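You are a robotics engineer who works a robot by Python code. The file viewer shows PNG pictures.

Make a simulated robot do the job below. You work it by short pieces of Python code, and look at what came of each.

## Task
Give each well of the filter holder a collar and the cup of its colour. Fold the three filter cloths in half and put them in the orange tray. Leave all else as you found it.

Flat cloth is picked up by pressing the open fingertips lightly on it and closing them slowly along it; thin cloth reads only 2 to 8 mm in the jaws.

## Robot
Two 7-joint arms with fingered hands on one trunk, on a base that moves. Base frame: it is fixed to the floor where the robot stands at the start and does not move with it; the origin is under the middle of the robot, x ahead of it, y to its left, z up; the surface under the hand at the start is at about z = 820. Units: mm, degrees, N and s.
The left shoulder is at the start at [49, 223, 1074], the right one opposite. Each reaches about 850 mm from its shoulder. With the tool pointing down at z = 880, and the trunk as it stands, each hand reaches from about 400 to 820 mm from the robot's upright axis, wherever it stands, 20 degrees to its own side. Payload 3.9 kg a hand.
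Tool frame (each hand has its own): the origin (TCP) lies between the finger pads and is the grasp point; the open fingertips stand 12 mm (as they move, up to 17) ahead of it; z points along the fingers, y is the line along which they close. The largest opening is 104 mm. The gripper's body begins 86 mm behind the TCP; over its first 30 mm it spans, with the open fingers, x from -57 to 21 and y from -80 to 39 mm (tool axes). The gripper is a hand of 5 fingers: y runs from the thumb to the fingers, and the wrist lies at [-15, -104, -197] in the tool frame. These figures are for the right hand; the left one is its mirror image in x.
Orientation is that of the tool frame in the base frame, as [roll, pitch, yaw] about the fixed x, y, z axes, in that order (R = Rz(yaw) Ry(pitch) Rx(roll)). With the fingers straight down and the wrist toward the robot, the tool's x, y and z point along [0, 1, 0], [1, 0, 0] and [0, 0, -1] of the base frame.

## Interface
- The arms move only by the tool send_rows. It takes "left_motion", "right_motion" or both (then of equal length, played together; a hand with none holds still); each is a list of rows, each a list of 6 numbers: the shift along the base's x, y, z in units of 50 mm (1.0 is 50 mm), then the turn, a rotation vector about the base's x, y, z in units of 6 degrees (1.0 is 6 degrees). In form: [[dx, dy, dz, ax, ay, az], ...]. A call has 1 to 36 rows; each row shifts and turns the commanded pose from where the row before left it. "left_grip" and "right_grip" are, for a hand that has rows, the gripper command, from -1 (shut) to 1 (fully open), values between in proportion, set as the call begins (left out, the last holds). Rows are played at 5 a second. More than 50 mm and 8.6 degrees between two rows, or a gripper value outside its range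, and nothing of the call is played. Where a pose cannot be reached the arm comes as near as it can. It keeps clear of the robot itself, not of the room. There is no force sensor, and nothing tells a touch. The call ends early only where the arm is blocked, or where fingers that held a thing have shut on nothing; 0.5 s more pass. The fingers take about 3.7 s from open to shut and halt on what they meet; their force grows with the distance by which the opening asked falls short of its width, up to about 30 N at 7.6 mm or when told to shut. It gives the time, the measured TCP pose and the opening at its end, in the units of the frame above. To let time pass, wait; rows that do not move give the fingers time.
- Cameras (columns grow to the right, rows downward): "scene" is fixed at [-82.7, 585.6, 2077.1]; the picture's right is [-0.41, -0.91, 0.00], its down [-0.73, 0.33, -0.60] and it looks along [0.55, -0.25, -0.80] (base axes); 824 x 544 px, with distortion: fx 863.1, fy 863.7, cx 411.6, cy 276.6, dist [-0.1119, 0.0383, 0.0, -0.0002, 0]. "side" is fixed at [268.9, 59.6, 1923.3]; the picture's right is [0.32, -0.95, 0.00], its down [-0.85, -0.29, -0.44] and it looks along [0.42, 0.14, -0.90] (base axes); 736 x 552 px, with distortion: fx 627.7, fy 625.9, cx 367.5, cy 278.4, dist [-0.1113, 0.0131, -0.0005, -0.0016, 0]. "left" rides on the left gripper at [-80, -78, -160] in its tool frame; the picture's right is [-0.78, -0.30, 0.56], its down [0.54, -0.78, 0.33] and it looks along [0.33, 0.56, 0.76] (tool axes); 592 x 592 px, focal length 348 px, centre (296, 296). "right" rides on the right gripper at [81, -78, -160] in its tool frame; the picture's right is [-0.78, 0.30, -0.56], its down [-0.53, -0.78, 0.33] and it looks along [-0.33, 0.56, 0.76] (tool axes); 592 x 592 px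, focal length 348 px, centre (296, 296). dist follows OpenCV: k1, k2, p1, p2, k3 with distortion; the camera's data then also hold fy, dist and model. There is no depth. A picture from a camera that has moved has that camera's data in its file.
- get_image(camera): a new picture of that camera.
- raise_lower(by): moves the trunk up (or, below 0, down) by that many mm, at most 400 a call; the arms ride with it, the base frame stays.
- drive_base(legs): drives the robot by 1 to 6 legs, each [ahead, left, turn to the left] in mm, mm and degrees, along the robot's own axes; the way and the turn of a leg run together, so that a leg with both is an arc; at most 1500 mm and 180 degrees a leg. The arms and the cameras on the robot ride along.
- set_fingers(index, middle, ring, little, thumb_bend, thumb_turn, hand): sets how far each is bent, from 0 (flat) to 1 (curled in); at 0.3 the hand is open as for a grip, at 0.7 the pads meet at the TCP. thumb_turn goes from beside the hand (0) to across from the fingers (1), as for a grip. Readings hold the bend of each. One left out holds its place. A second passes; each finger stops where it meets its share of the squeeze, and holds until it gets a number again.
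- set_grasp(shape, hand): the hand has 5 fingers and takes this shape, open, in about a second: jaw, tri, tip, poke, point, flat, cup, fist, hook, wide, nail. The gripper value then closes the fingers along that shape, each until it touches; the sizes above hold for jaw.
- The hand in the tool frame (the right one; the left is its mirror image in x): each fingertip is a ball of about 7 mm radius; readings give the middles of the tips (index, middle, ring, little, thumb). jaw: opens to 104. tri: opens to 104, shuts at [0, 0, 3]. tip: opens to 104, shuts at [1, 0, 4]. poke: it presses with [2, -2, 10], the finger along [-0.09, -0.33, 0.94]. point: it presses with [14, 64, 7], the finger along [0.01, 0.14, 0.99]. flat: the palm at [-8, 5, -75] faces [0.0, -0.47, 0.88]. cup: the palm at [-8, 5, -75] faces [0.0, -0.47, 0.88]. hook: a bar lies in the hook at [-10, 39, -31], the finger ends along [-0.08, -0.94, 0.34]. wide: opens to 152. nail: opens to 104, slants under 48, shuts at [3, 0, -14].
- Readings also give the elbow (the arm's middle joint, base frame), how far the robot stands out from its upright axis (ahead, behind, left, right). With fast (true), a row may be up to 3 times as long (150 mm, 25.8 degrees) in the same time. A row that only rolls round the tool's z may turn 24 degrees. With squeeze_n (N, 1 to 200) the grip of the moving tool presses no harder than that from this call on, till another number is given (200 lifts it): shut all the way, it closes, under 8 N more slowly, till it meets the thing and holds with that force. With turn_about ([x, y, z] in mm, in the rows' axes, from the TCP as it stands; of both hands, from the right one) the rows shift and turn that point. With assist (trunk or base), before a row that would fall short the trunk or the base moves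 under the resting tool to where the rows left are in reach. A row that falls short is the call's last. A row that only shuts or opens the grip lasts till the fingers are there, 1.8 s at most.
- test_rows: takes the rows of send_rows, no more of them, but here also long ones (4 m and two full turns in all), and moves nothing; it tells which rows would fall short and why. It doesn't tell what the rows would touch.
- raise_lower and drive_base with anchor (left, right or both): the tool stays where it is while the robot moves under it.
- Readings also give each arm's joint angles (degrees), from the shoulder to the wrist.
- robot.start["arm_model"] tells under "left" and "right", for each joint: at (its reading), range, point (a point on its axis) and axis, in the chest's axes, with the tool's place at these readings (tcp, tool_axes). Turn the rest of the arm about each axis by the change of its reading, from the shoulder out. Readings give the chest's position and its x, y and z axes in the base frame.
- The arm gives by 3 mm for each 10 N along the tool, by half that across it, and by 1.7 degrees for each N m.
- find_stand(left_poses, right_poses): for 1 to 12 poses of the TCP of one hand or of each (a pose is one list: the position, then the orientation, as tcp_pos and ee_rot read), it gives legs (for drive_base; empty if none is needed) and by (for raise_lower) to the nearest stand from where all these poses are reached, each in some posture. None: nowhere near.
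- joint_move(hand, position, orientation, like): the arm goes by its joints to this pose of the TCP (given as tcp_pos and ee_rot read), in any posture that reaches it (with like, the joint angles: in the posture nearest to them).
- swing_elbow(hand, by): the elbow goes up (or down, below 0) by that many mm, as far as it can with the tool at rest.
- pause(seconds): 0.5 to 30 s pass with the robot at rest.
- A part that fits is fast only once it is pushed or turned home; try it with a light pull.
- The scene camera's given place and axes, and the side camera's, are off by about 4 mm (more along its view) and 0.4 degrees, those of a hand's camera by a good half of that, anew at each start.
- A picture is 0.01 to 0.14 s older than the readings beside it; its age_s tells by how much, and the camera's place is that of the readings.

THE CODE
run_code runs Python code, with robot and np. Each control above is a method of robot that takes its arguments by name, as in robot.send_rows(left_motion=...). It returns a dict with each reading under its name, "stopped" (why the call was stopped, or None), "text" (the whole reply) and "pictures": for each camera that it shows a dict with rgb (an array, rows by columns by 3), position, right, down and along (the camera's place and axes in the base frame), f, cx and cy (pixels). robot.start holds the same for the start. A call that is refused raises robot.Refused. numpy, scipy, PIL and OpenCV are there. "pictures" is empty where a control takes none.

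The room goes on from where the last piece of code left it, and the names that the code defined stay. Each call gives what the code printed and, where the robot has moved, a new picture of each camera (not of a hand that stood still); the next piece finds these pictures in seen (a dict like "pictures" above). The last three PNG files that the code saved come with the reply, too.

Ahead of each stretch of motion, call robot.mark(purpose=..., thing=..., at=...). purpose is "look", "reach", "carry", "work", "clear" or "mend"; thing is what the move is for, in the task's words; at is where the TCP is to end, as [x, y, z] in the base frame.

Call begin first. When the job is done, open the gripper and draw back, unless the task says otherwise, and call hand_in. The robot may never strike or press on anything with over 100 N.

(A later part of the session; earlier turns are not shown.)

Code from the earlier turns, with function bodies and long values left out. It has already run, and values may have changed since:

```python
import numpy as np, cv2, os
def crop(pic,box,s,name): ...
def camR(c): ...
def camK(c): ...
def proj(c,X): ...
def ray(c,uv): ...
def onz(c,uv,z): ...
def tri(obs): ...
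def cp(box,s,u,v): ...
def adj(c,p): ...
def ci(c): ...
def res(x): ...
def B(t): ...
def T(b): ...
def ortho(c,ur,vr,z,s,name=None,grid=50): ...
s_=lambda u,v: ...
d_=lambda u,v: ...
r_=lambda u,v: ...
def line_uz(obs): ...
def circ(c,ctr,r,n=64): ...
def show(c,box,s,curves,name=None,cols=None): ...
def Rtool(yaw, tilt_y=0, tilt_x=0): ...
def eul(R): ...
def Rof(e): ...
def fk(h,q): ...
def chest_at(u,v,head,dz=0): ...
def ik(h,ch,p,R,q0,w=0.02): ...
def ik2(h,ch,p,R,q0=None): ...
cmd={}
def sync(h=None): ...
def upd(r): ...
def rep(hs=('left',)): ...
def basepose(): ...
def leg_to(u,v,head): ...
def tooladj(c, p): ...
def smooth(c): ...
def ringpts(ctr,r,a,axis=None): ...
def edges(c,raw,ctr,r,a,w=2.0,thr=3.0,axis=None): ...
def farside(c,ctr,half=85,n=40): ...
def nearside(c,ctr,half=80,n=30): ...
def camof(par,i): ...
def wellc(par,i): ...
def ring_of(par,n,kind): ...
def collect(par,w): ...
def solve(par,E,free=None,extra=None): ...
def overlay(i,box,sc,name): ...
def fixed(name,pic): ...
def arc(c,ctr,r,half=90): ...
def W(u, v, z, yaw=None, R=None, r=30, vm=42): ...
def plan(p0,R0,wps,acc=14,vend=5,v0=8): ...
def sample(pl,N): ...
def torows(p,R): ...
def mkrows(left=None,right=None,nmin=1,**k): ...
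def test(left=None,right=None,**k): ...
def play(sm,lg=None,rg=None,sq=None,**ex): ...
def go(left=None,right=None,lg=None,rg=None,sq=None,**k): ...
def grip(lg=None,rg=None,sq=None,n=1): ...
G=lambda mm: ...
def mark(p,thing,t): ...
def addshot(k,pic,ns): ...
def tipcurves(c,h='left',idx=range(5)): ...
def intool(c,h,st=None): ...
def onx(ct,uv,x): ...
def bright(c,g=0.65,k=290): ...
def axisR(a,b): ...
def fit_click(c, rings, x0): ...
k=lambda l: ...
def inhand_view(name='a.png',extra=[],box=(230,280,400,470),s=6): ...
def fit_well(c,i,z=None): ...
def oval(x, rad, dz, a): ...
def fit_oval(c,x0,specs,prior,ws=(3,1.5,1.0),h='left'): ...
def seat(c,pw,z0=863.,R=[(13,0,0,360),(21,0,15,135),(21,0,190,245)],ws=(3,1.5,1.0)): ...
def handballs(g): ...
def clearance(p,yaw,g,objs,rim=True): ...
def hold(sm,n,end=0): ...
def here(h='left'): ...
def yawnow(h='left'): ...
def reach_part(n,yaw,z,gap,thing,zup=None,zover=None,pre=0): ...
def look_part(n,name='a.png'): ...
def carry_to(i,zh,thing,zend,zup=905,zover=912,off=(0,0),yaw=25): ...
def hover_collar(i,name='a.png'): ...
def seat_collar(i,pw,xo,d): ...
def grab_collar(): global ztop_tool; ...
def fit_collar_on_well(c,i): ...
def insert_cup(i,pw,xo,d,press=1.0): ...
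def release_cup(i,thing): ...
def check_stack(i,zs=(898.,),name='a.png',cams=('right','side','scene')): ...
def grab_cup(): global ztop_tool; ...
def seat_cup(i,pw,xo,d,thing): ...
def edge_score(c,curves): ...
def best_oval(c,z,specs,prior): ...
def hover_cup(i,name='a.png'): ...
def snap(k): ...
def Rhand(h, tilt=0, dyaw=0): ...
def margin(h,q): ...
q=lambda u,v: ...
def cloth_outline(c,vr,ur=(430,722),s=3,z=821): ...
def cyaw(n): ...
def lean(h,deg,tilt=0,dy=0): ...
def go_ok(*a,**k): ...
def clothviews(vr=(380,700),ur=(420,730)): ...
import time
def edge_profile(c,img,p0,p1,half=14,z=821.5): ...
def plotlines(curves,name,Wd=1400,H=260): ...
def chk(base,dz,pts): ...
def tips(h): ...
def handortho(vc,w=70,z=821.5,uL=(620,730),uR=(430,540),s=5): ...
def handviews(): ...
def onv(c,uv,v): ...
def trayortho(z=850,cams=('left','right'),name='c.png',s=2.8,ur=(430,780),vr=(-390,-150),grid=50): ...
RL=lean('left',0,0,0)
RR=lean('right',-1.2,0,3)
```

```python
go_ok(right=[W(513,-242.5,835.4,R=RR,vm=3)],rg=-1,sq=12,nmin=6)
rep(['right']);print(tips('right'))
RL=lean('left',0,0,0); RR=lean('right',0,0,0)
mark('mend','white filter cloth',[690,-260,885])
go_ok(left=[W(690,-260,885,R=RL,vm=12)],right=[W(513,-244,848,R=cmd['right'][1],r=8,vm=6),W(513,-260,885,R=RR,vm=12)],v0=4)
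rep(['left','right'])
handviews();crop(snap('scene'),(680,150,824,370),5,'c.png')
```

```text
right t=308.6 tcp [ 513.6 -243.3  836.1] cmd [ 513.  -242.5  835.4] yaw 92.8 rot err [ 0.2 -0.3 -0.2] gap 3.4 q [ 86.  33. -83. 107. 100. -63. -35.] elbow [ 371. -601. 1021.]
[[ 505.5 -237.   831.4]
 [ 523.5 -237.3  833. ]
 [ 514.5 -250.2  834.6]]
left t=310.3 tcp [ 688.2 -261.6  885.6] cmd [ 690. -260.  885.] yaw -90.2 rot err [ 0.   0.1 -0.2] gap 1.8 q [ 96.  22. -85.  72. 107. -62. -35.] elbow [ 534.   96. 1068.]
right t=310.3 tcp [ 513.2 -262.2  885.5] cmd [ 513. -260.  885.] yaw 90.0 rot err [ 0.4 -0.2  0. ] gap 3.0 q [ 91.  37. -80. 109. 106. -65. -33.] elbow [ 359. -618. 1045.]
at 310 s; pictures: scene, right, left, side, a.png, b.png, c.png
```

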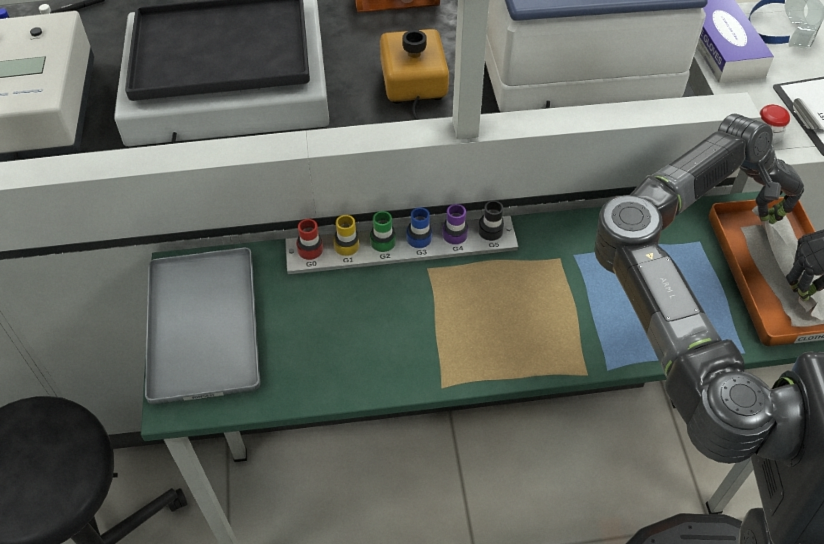

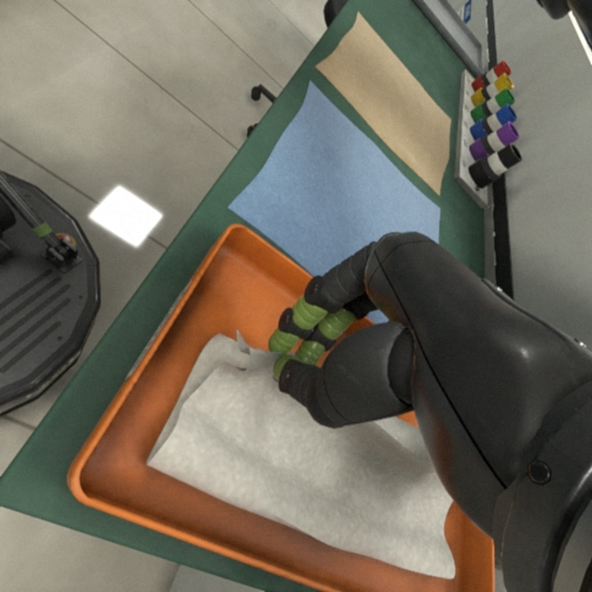

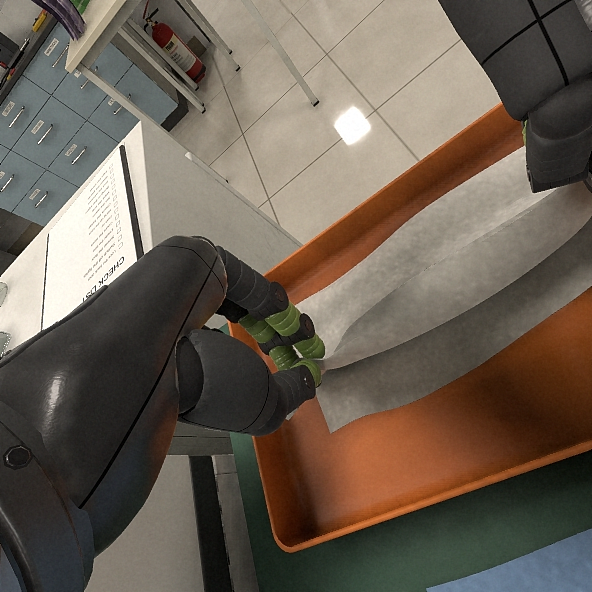

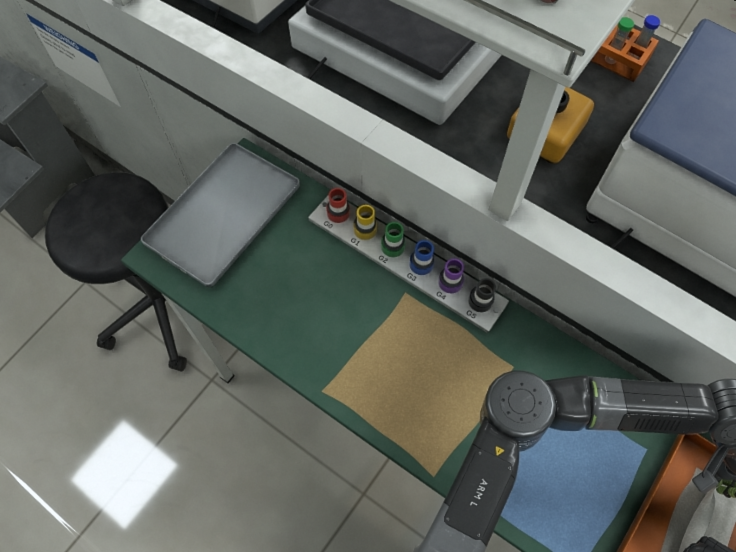

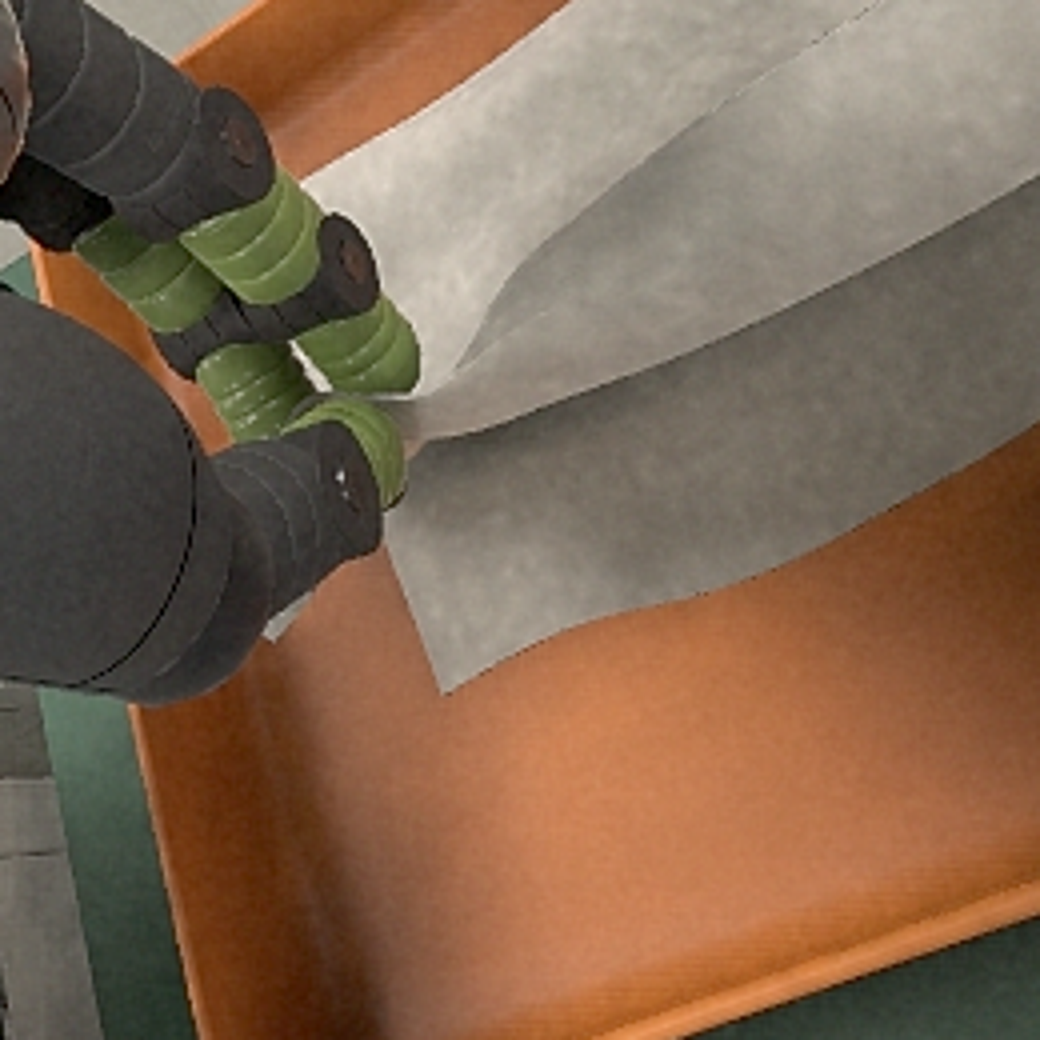

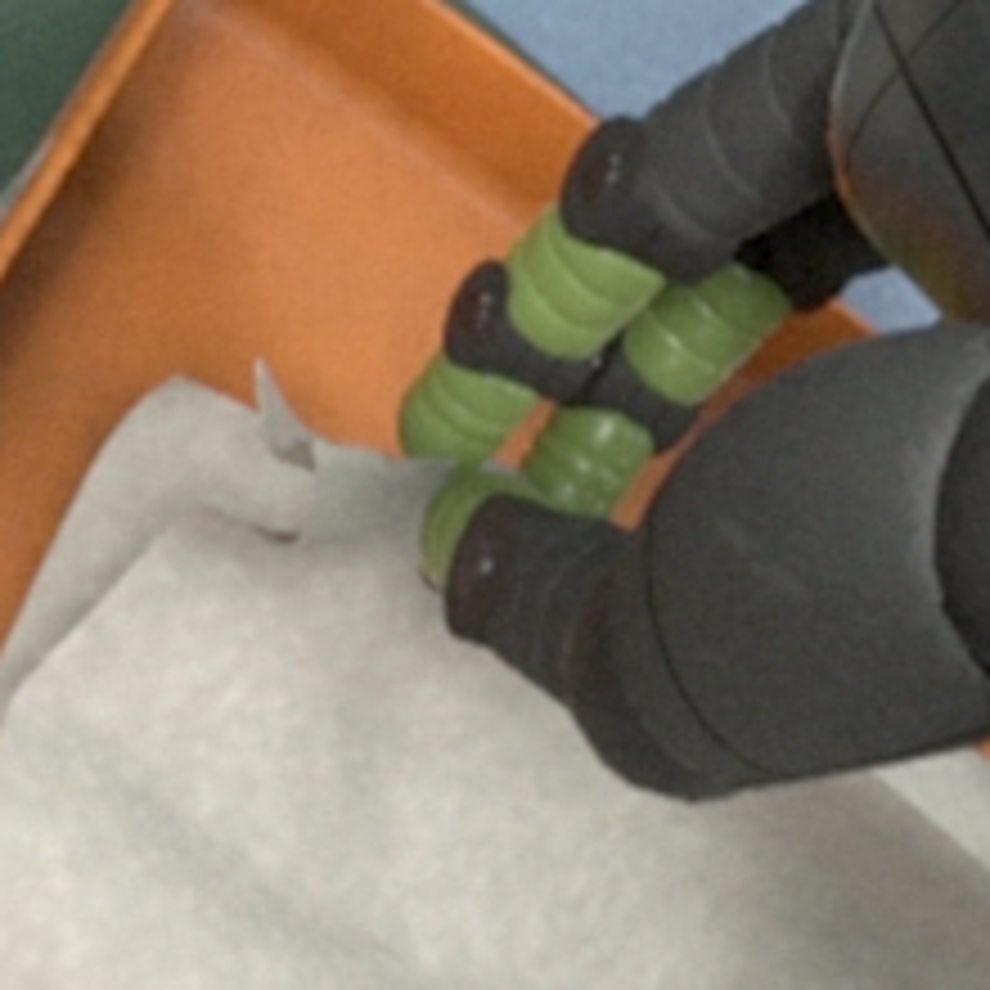

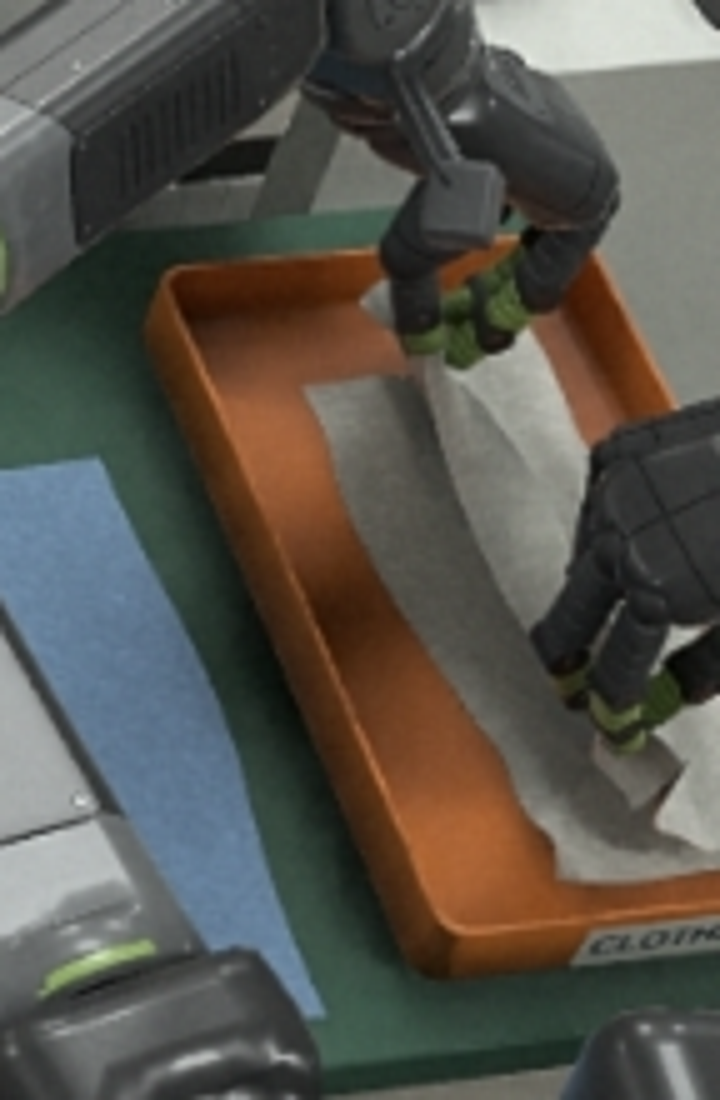

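```python
mark('mend','white filter cloth',[694,-200,1075])
go_ok(left=[W(692,-258,1000,R=RL,r=50,vm=28),W(694,-198,1076,R=RL,vm=16)],right=[W(514,-258,1000,R=RR,r=50,vm=28),W(515,-198,1076,R=RR,vm=16)],v0=5,acc=8,vend=3)
rep(['left','right'])
cs=snap('side');cc=snap('scene');cr=snap('right');cl=snap('left')
crop(bright(cr,0.8,270),(100,300,470,540),3.6,'a.png');crop(bright(cl,0.8,270),(260,160,592,480),3.5,'b.png');crop(cc,(640,100,824,400),3.5,'c.png')
```

```text
left t=313.1 tcp [ 692.6 -198.5 1076.5] cmd [ 694. -198. 1076.] yaw -90.2 rot err [-0.1  0.  -0.2] gap 1.8 q [113.  25. -78.  65. 117. -82. -35.] elbow [ 520.  116. 1159.]
right t=313.1 tcp [ 515.5 -199.5 1075.7] cmd [ 515. -198. 1076.] yaw 89.9 rot err [ 0.4 -0.1 -0.1] gap 2.9 q [110.  23. -70.  95. 119. -78. -21.] elbow [ 402. -552. 1149.]
at 313 s; pictures: scene, right, left, side, a.png, b.png, c.png
```

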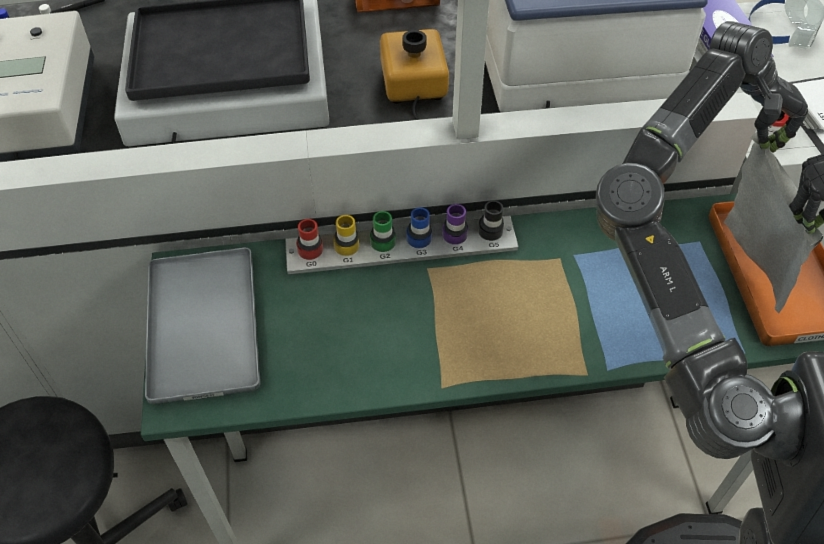

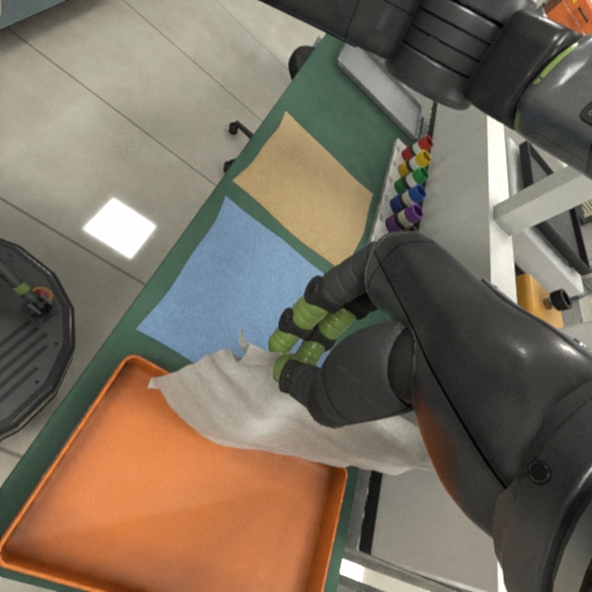

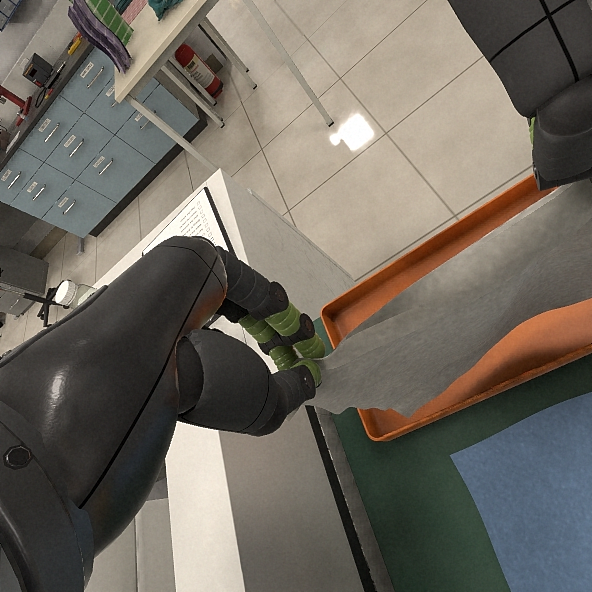

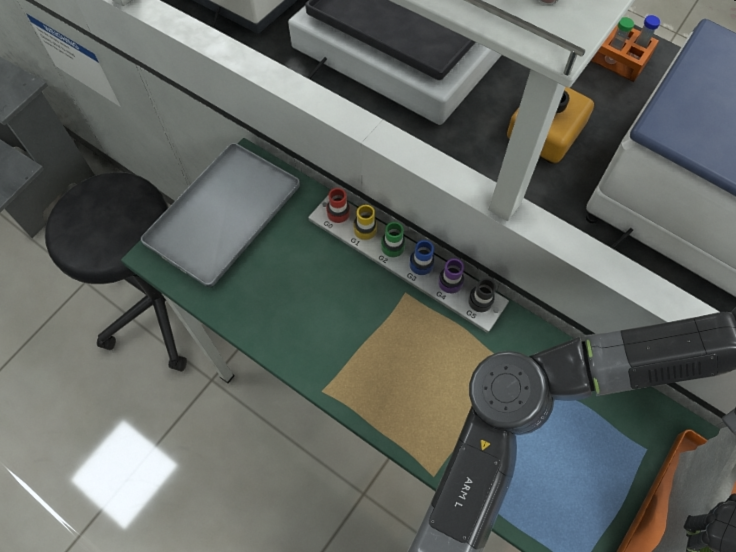

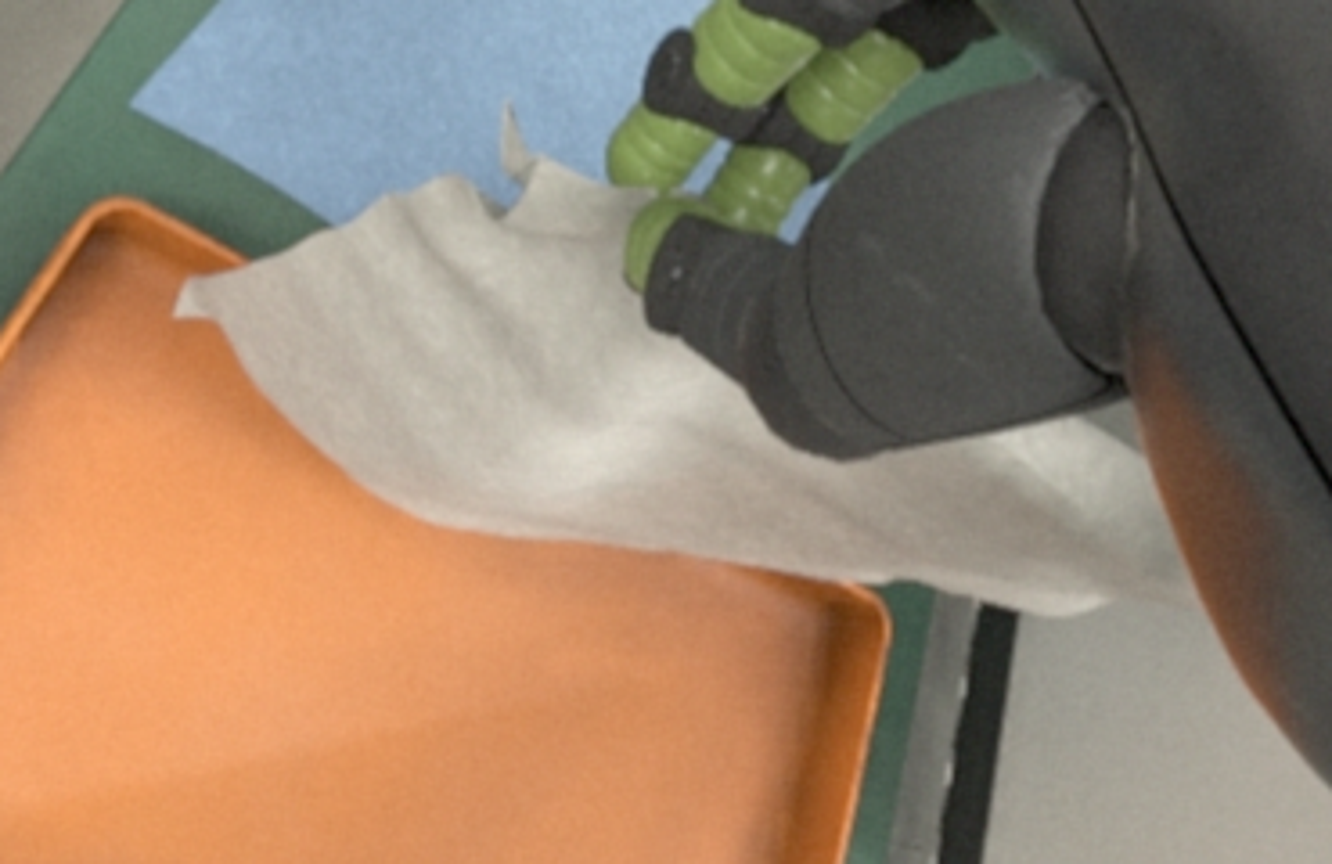

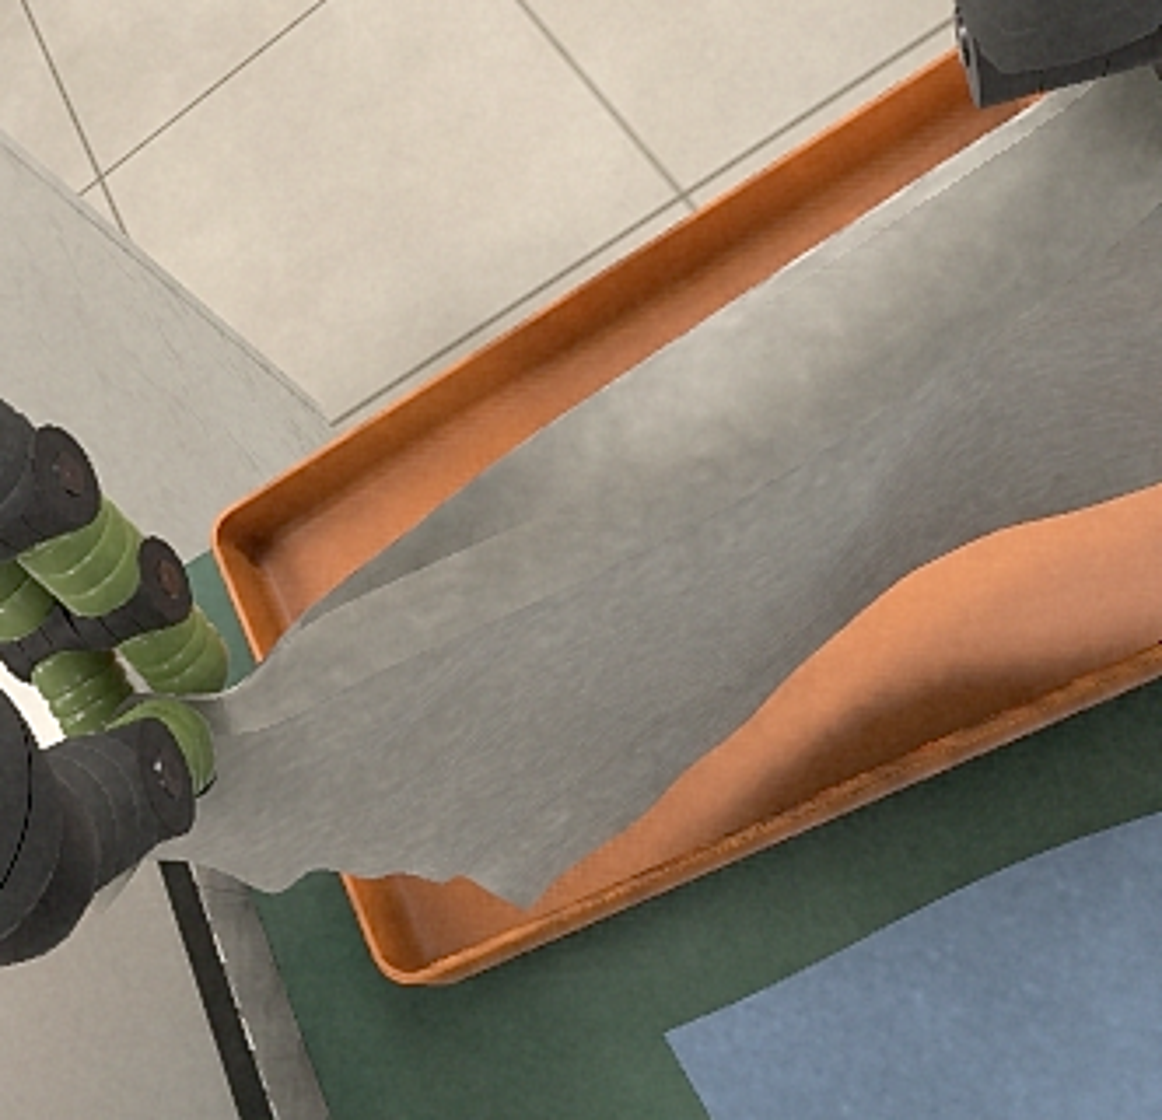

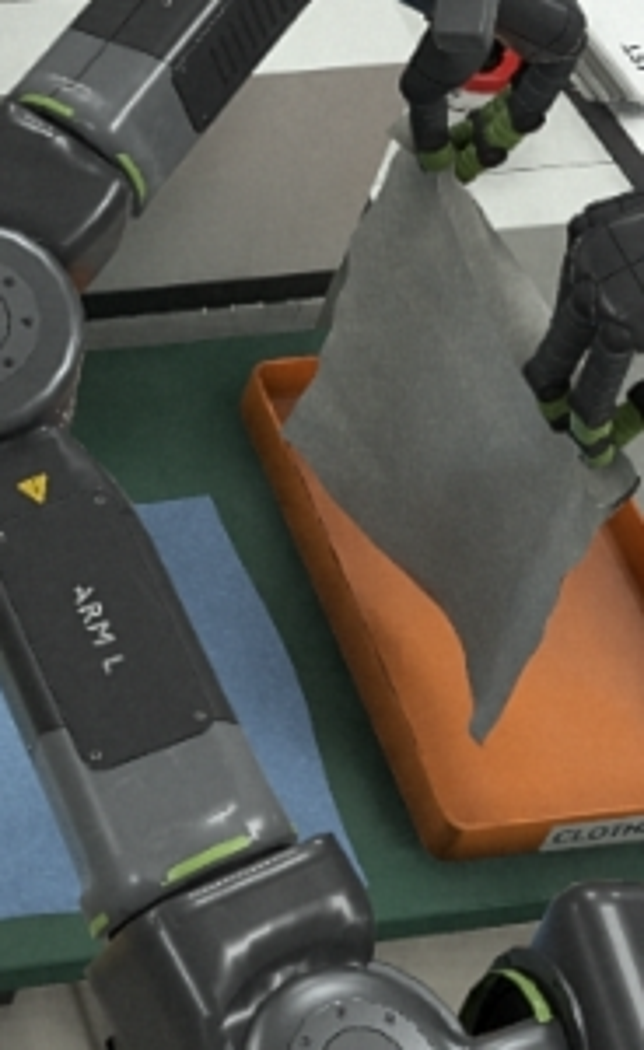

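```python
time.sleep(2)
cs=snap('side');cc=snap('scene');cr=snap('right');cl=snap('left')
crop(bright(cr,0.8,270),(100,300,470,540),3.6,'a.png');crop(bright(cl,0.8,270),(260,160,592,480),3.5,'b.png');crop(cc,(640,100,824,400),3.5,'c.png')
```

```text
at 314 s; pictures: a.png, b.png, c.png
```

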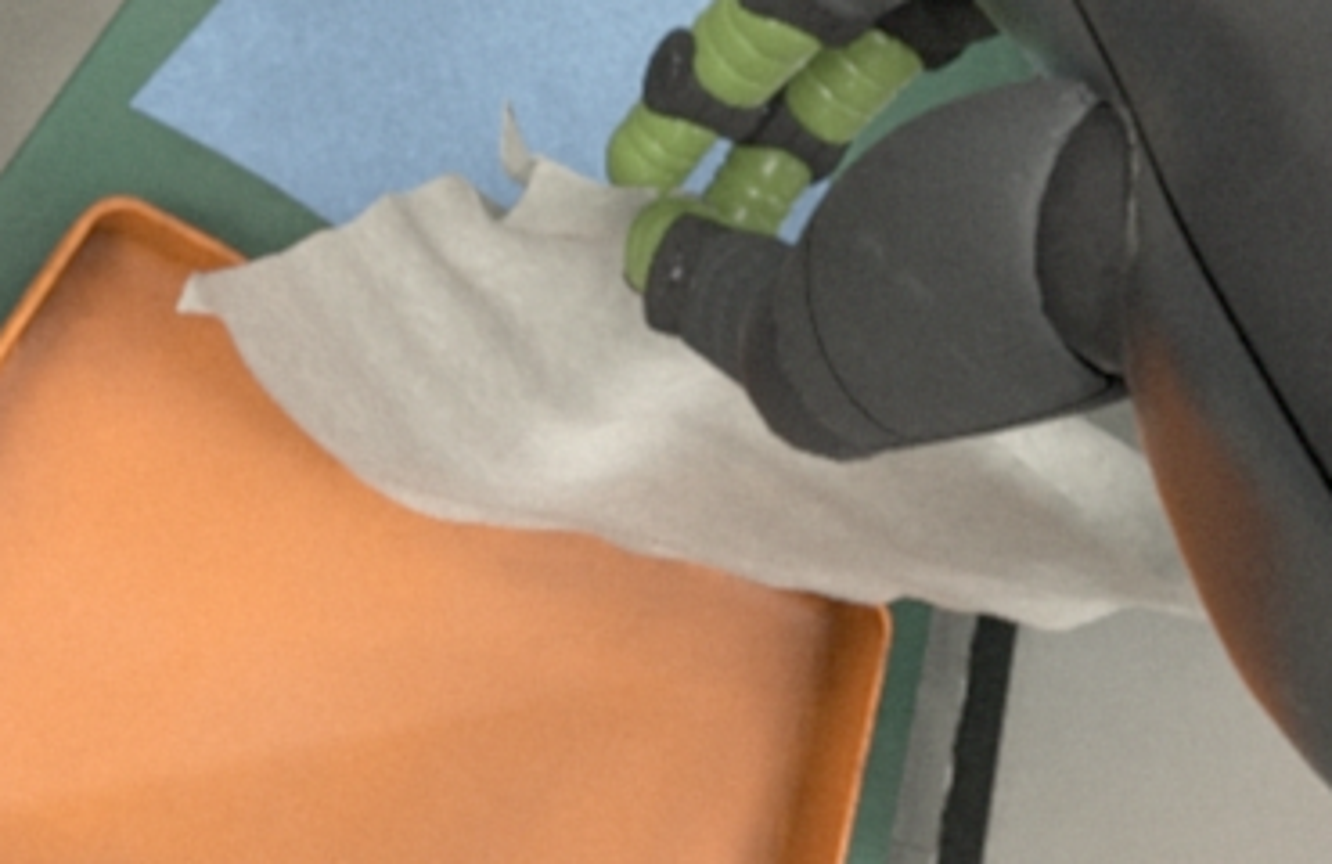

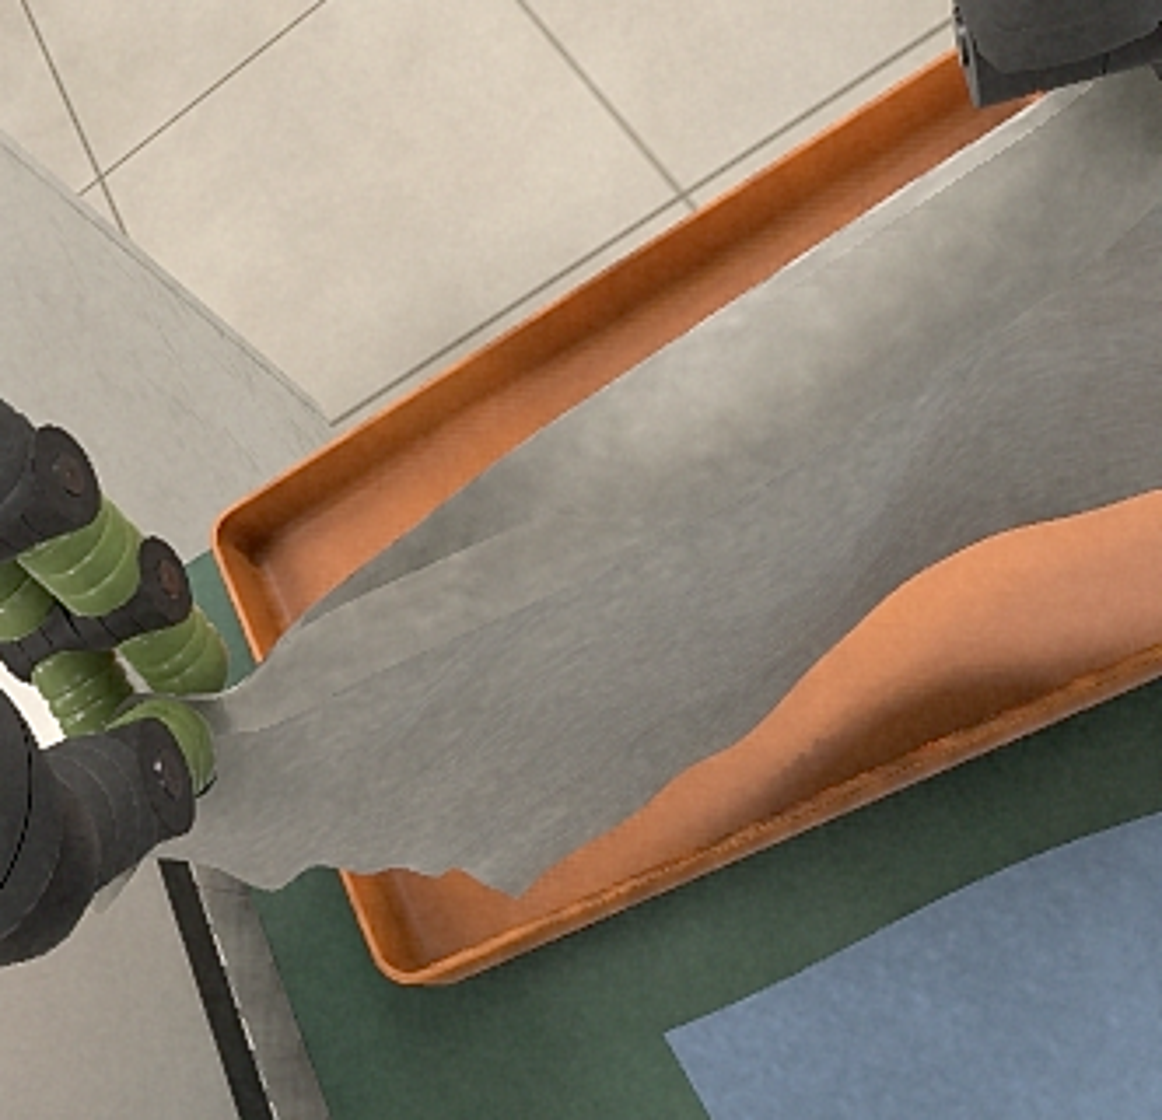

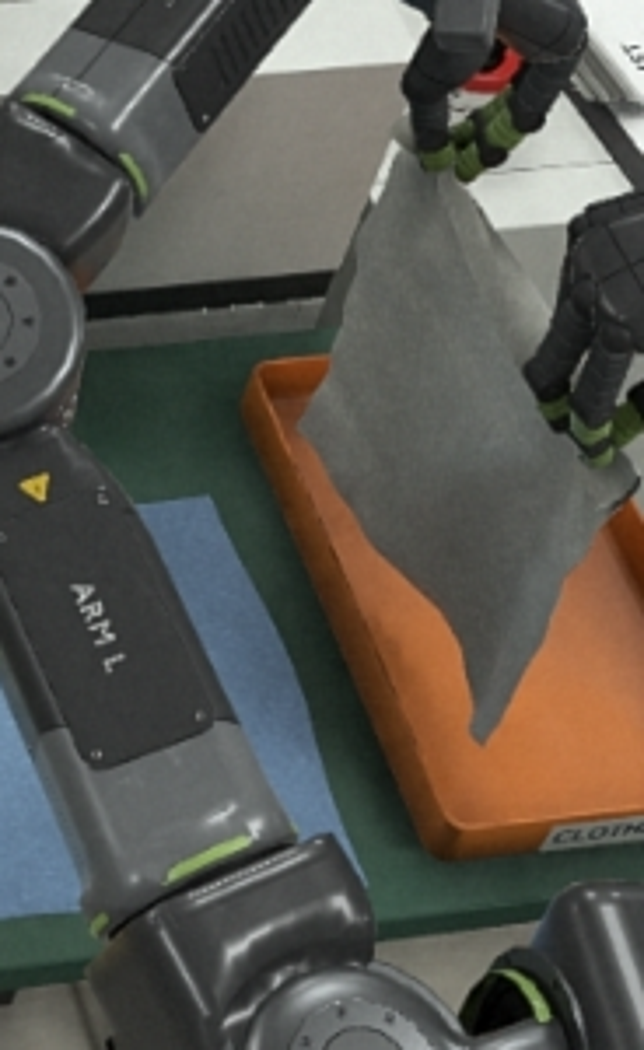

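```python
X,e=tri([(cc,np.array([640+481/3.5-.5,100+746/3.5-.5])),(cr,np.array([100+176/3.6-.5,300+312/3.6-.5]))]);print(T(X),e)
X,e=tri([(cl,np.array([260+519/3.5-.5,160+898/3.5-.5])),(cc,np.array([640+297/3.5-.5,100+428/3.5-.5]))]);print(T(X),e)
X,e=tri([(cl,np.array([260+960/3.5-.5,160+545/3.5-.5])),(cr,np.array([100+440/3.6-.5,300+516/3.6-.5])),(cc,np.array([640+440/3.5-.5,100+608/3.5-.5]))]);print(T(X),e)
```

```text
[ 482.6 -202.5  869.7] [1.5 1.8 1.3 0. ]
[ 707.4 -189.5  856.6] [-0.   0.1  0.2  0.1]
[ 563.8 -217.5  879.7] [-6.   1.  -3.6 -8.1  5.6 -0.3]
at 314 s; pictures: none, as the robot has not moved
```

```python
mark('work','white filter cloth',[696,-342,915])
go_ok(left=[W(696,-210,1050,R=RL,r=12,vm=12),W(696,-262,1010,R=RL,r=25,vm=18),W(696,-343,916,R=RL,vm=18)],right=[W(517,-210,1044,R=RR,r=12,vm=12),W(517,-262,1004,R=RR,r=25,vm=18),W(517,-343,911,R=RR,vm=18)],v0=4,acc=6)
rep(['left','right'])
trayortho(z=824.5,cams=('left','right','scene'),s=2.2)
crop(snap('scene'),(680,150,824,370),5,'a.png')
```

```text
left t=318.2 tcp [ 694.3 -345.2  915.9] cmd [ 696. -343.  916.] yaw -90.2 rot err [ 0.  -0.  -0.2] gap 1.8 q [100.   7. -85.  55. 109. -64. -35.] elbow [ 534.    8. 1088.]
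right t=318.2 tcp [ 517.2 -345.8  910.6] cmd [ 517. -343.  911.] yaw 90.0 rot err [ 0.1 -0.   0. ] gap 2.9 q [ 90.  47. -74. 107. 113. -74. -43.] elbow [ 316. -655. 1051.]
at 318 s; pictures: scene, right, left, side, c.png, a.png
```

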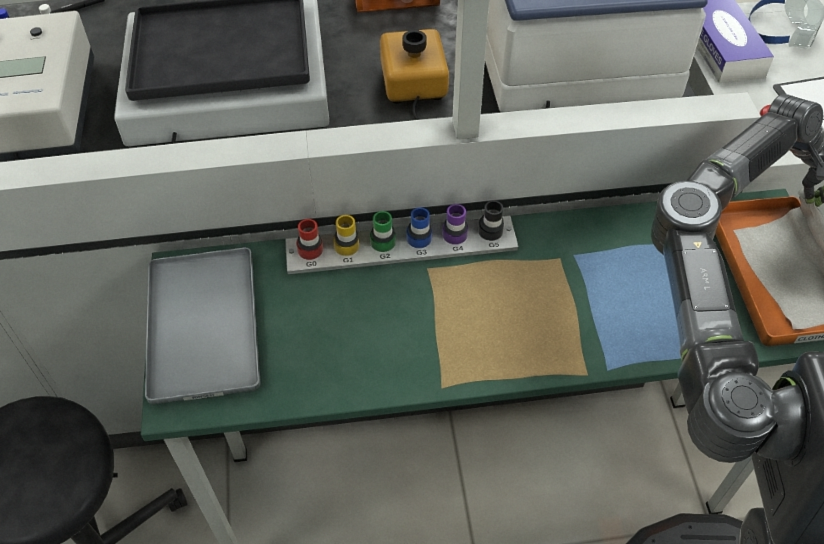

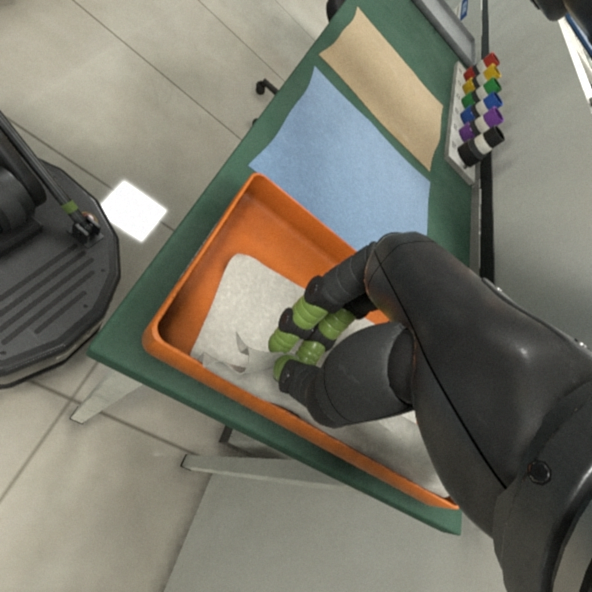

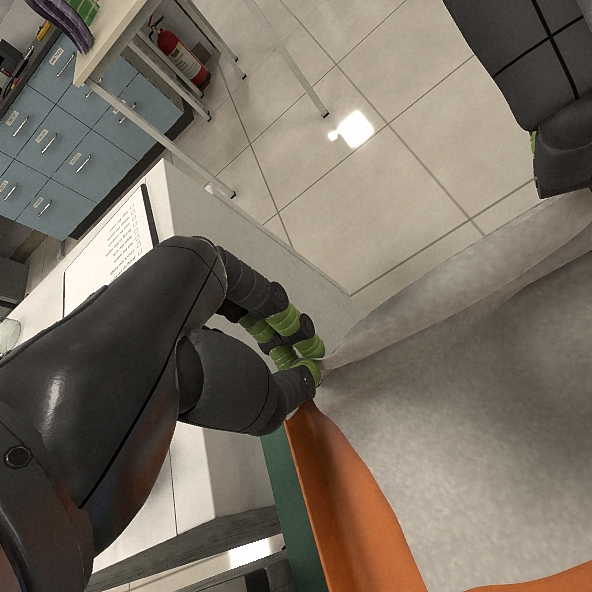

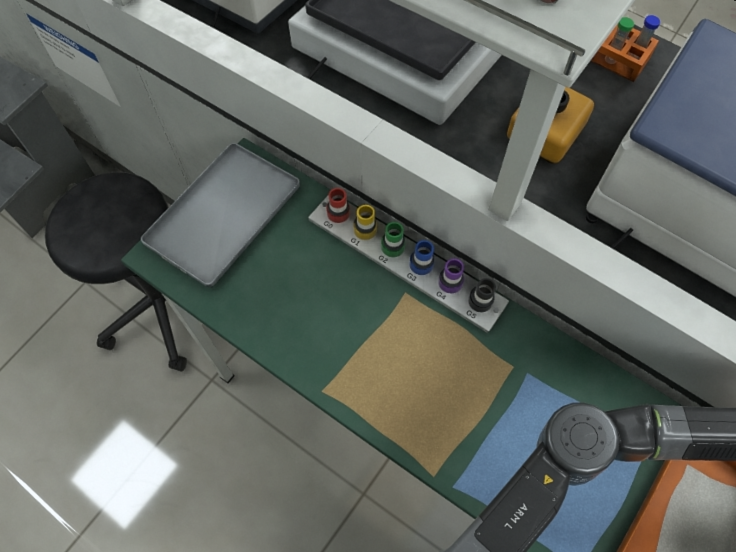

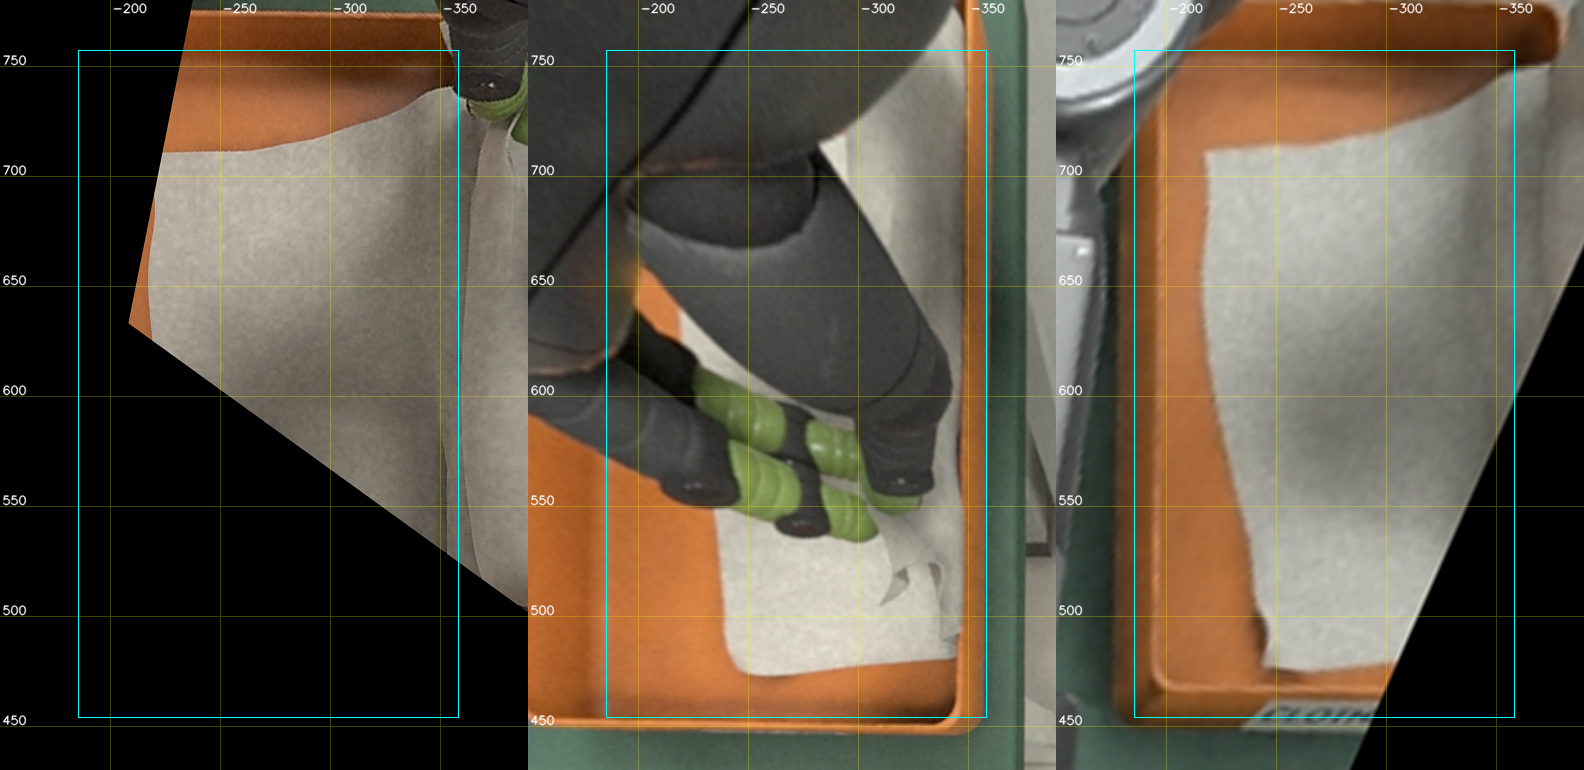

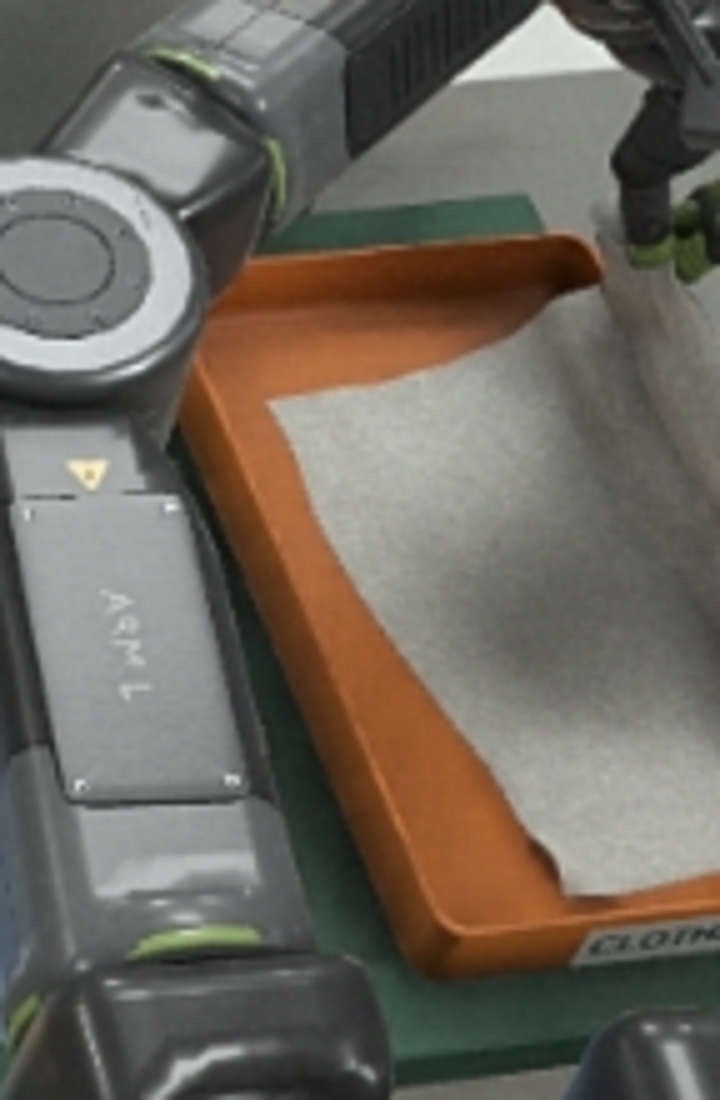

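```python
RL=lean('left',0,8,0); RR=lean('right',0,8,0)
mark('work','white filter cloth',[694,-252,850])
go_ok(left=[W(695,-315,882,R=lean('left',0,2,0),r=20,vm=14),W(694,-288,862,R=lean('left',0,5,0),r=15,vm=12),W(694,-254,851,R=RL,vm=10)],
      right=[W(516,-325,878,R=lean('right',0,2,0),r=20,vm=14),W(515,-303,860,R=lean('right',0,5,0),r=15,vm=12),W(515,-273,851,R=RR,vm=10)],v0=4,acc=6)
rep(['left','right'])
trayortho(z=826,cams=('left','right','scene'),s=2.2)
crop(snap('scene'),(680,150,824,370),5,'a.png');crop(bright(snap('right'),0.8,270),(100,220,440,532),3.4,'b.png')
```

```text
left t=320.9 tcp [ 692.2 -255.4  851.1] cmd [ 694. -254.  851.] yaw -89.8 rot err [ 0.2 -0.2  0.2] gap 1.8 q [ 96.  18. -90.  68. 104. -64. -33.] elbow [ 536.   73. 1069.]
right t=320.9 tcp [ 515.1 -274.8  851. ] cmd [ 515. -273.  851.] yaw 90.2 rot err [ 0.2 -0.4  0.2] gap 2.9 q [ 81.  42. -77. 108. 108. -60. -44.] elbow [ 331. -636. 1008.]
at 321 s; pictures: scene, right, left, side, c.png, a.png, b.png
```

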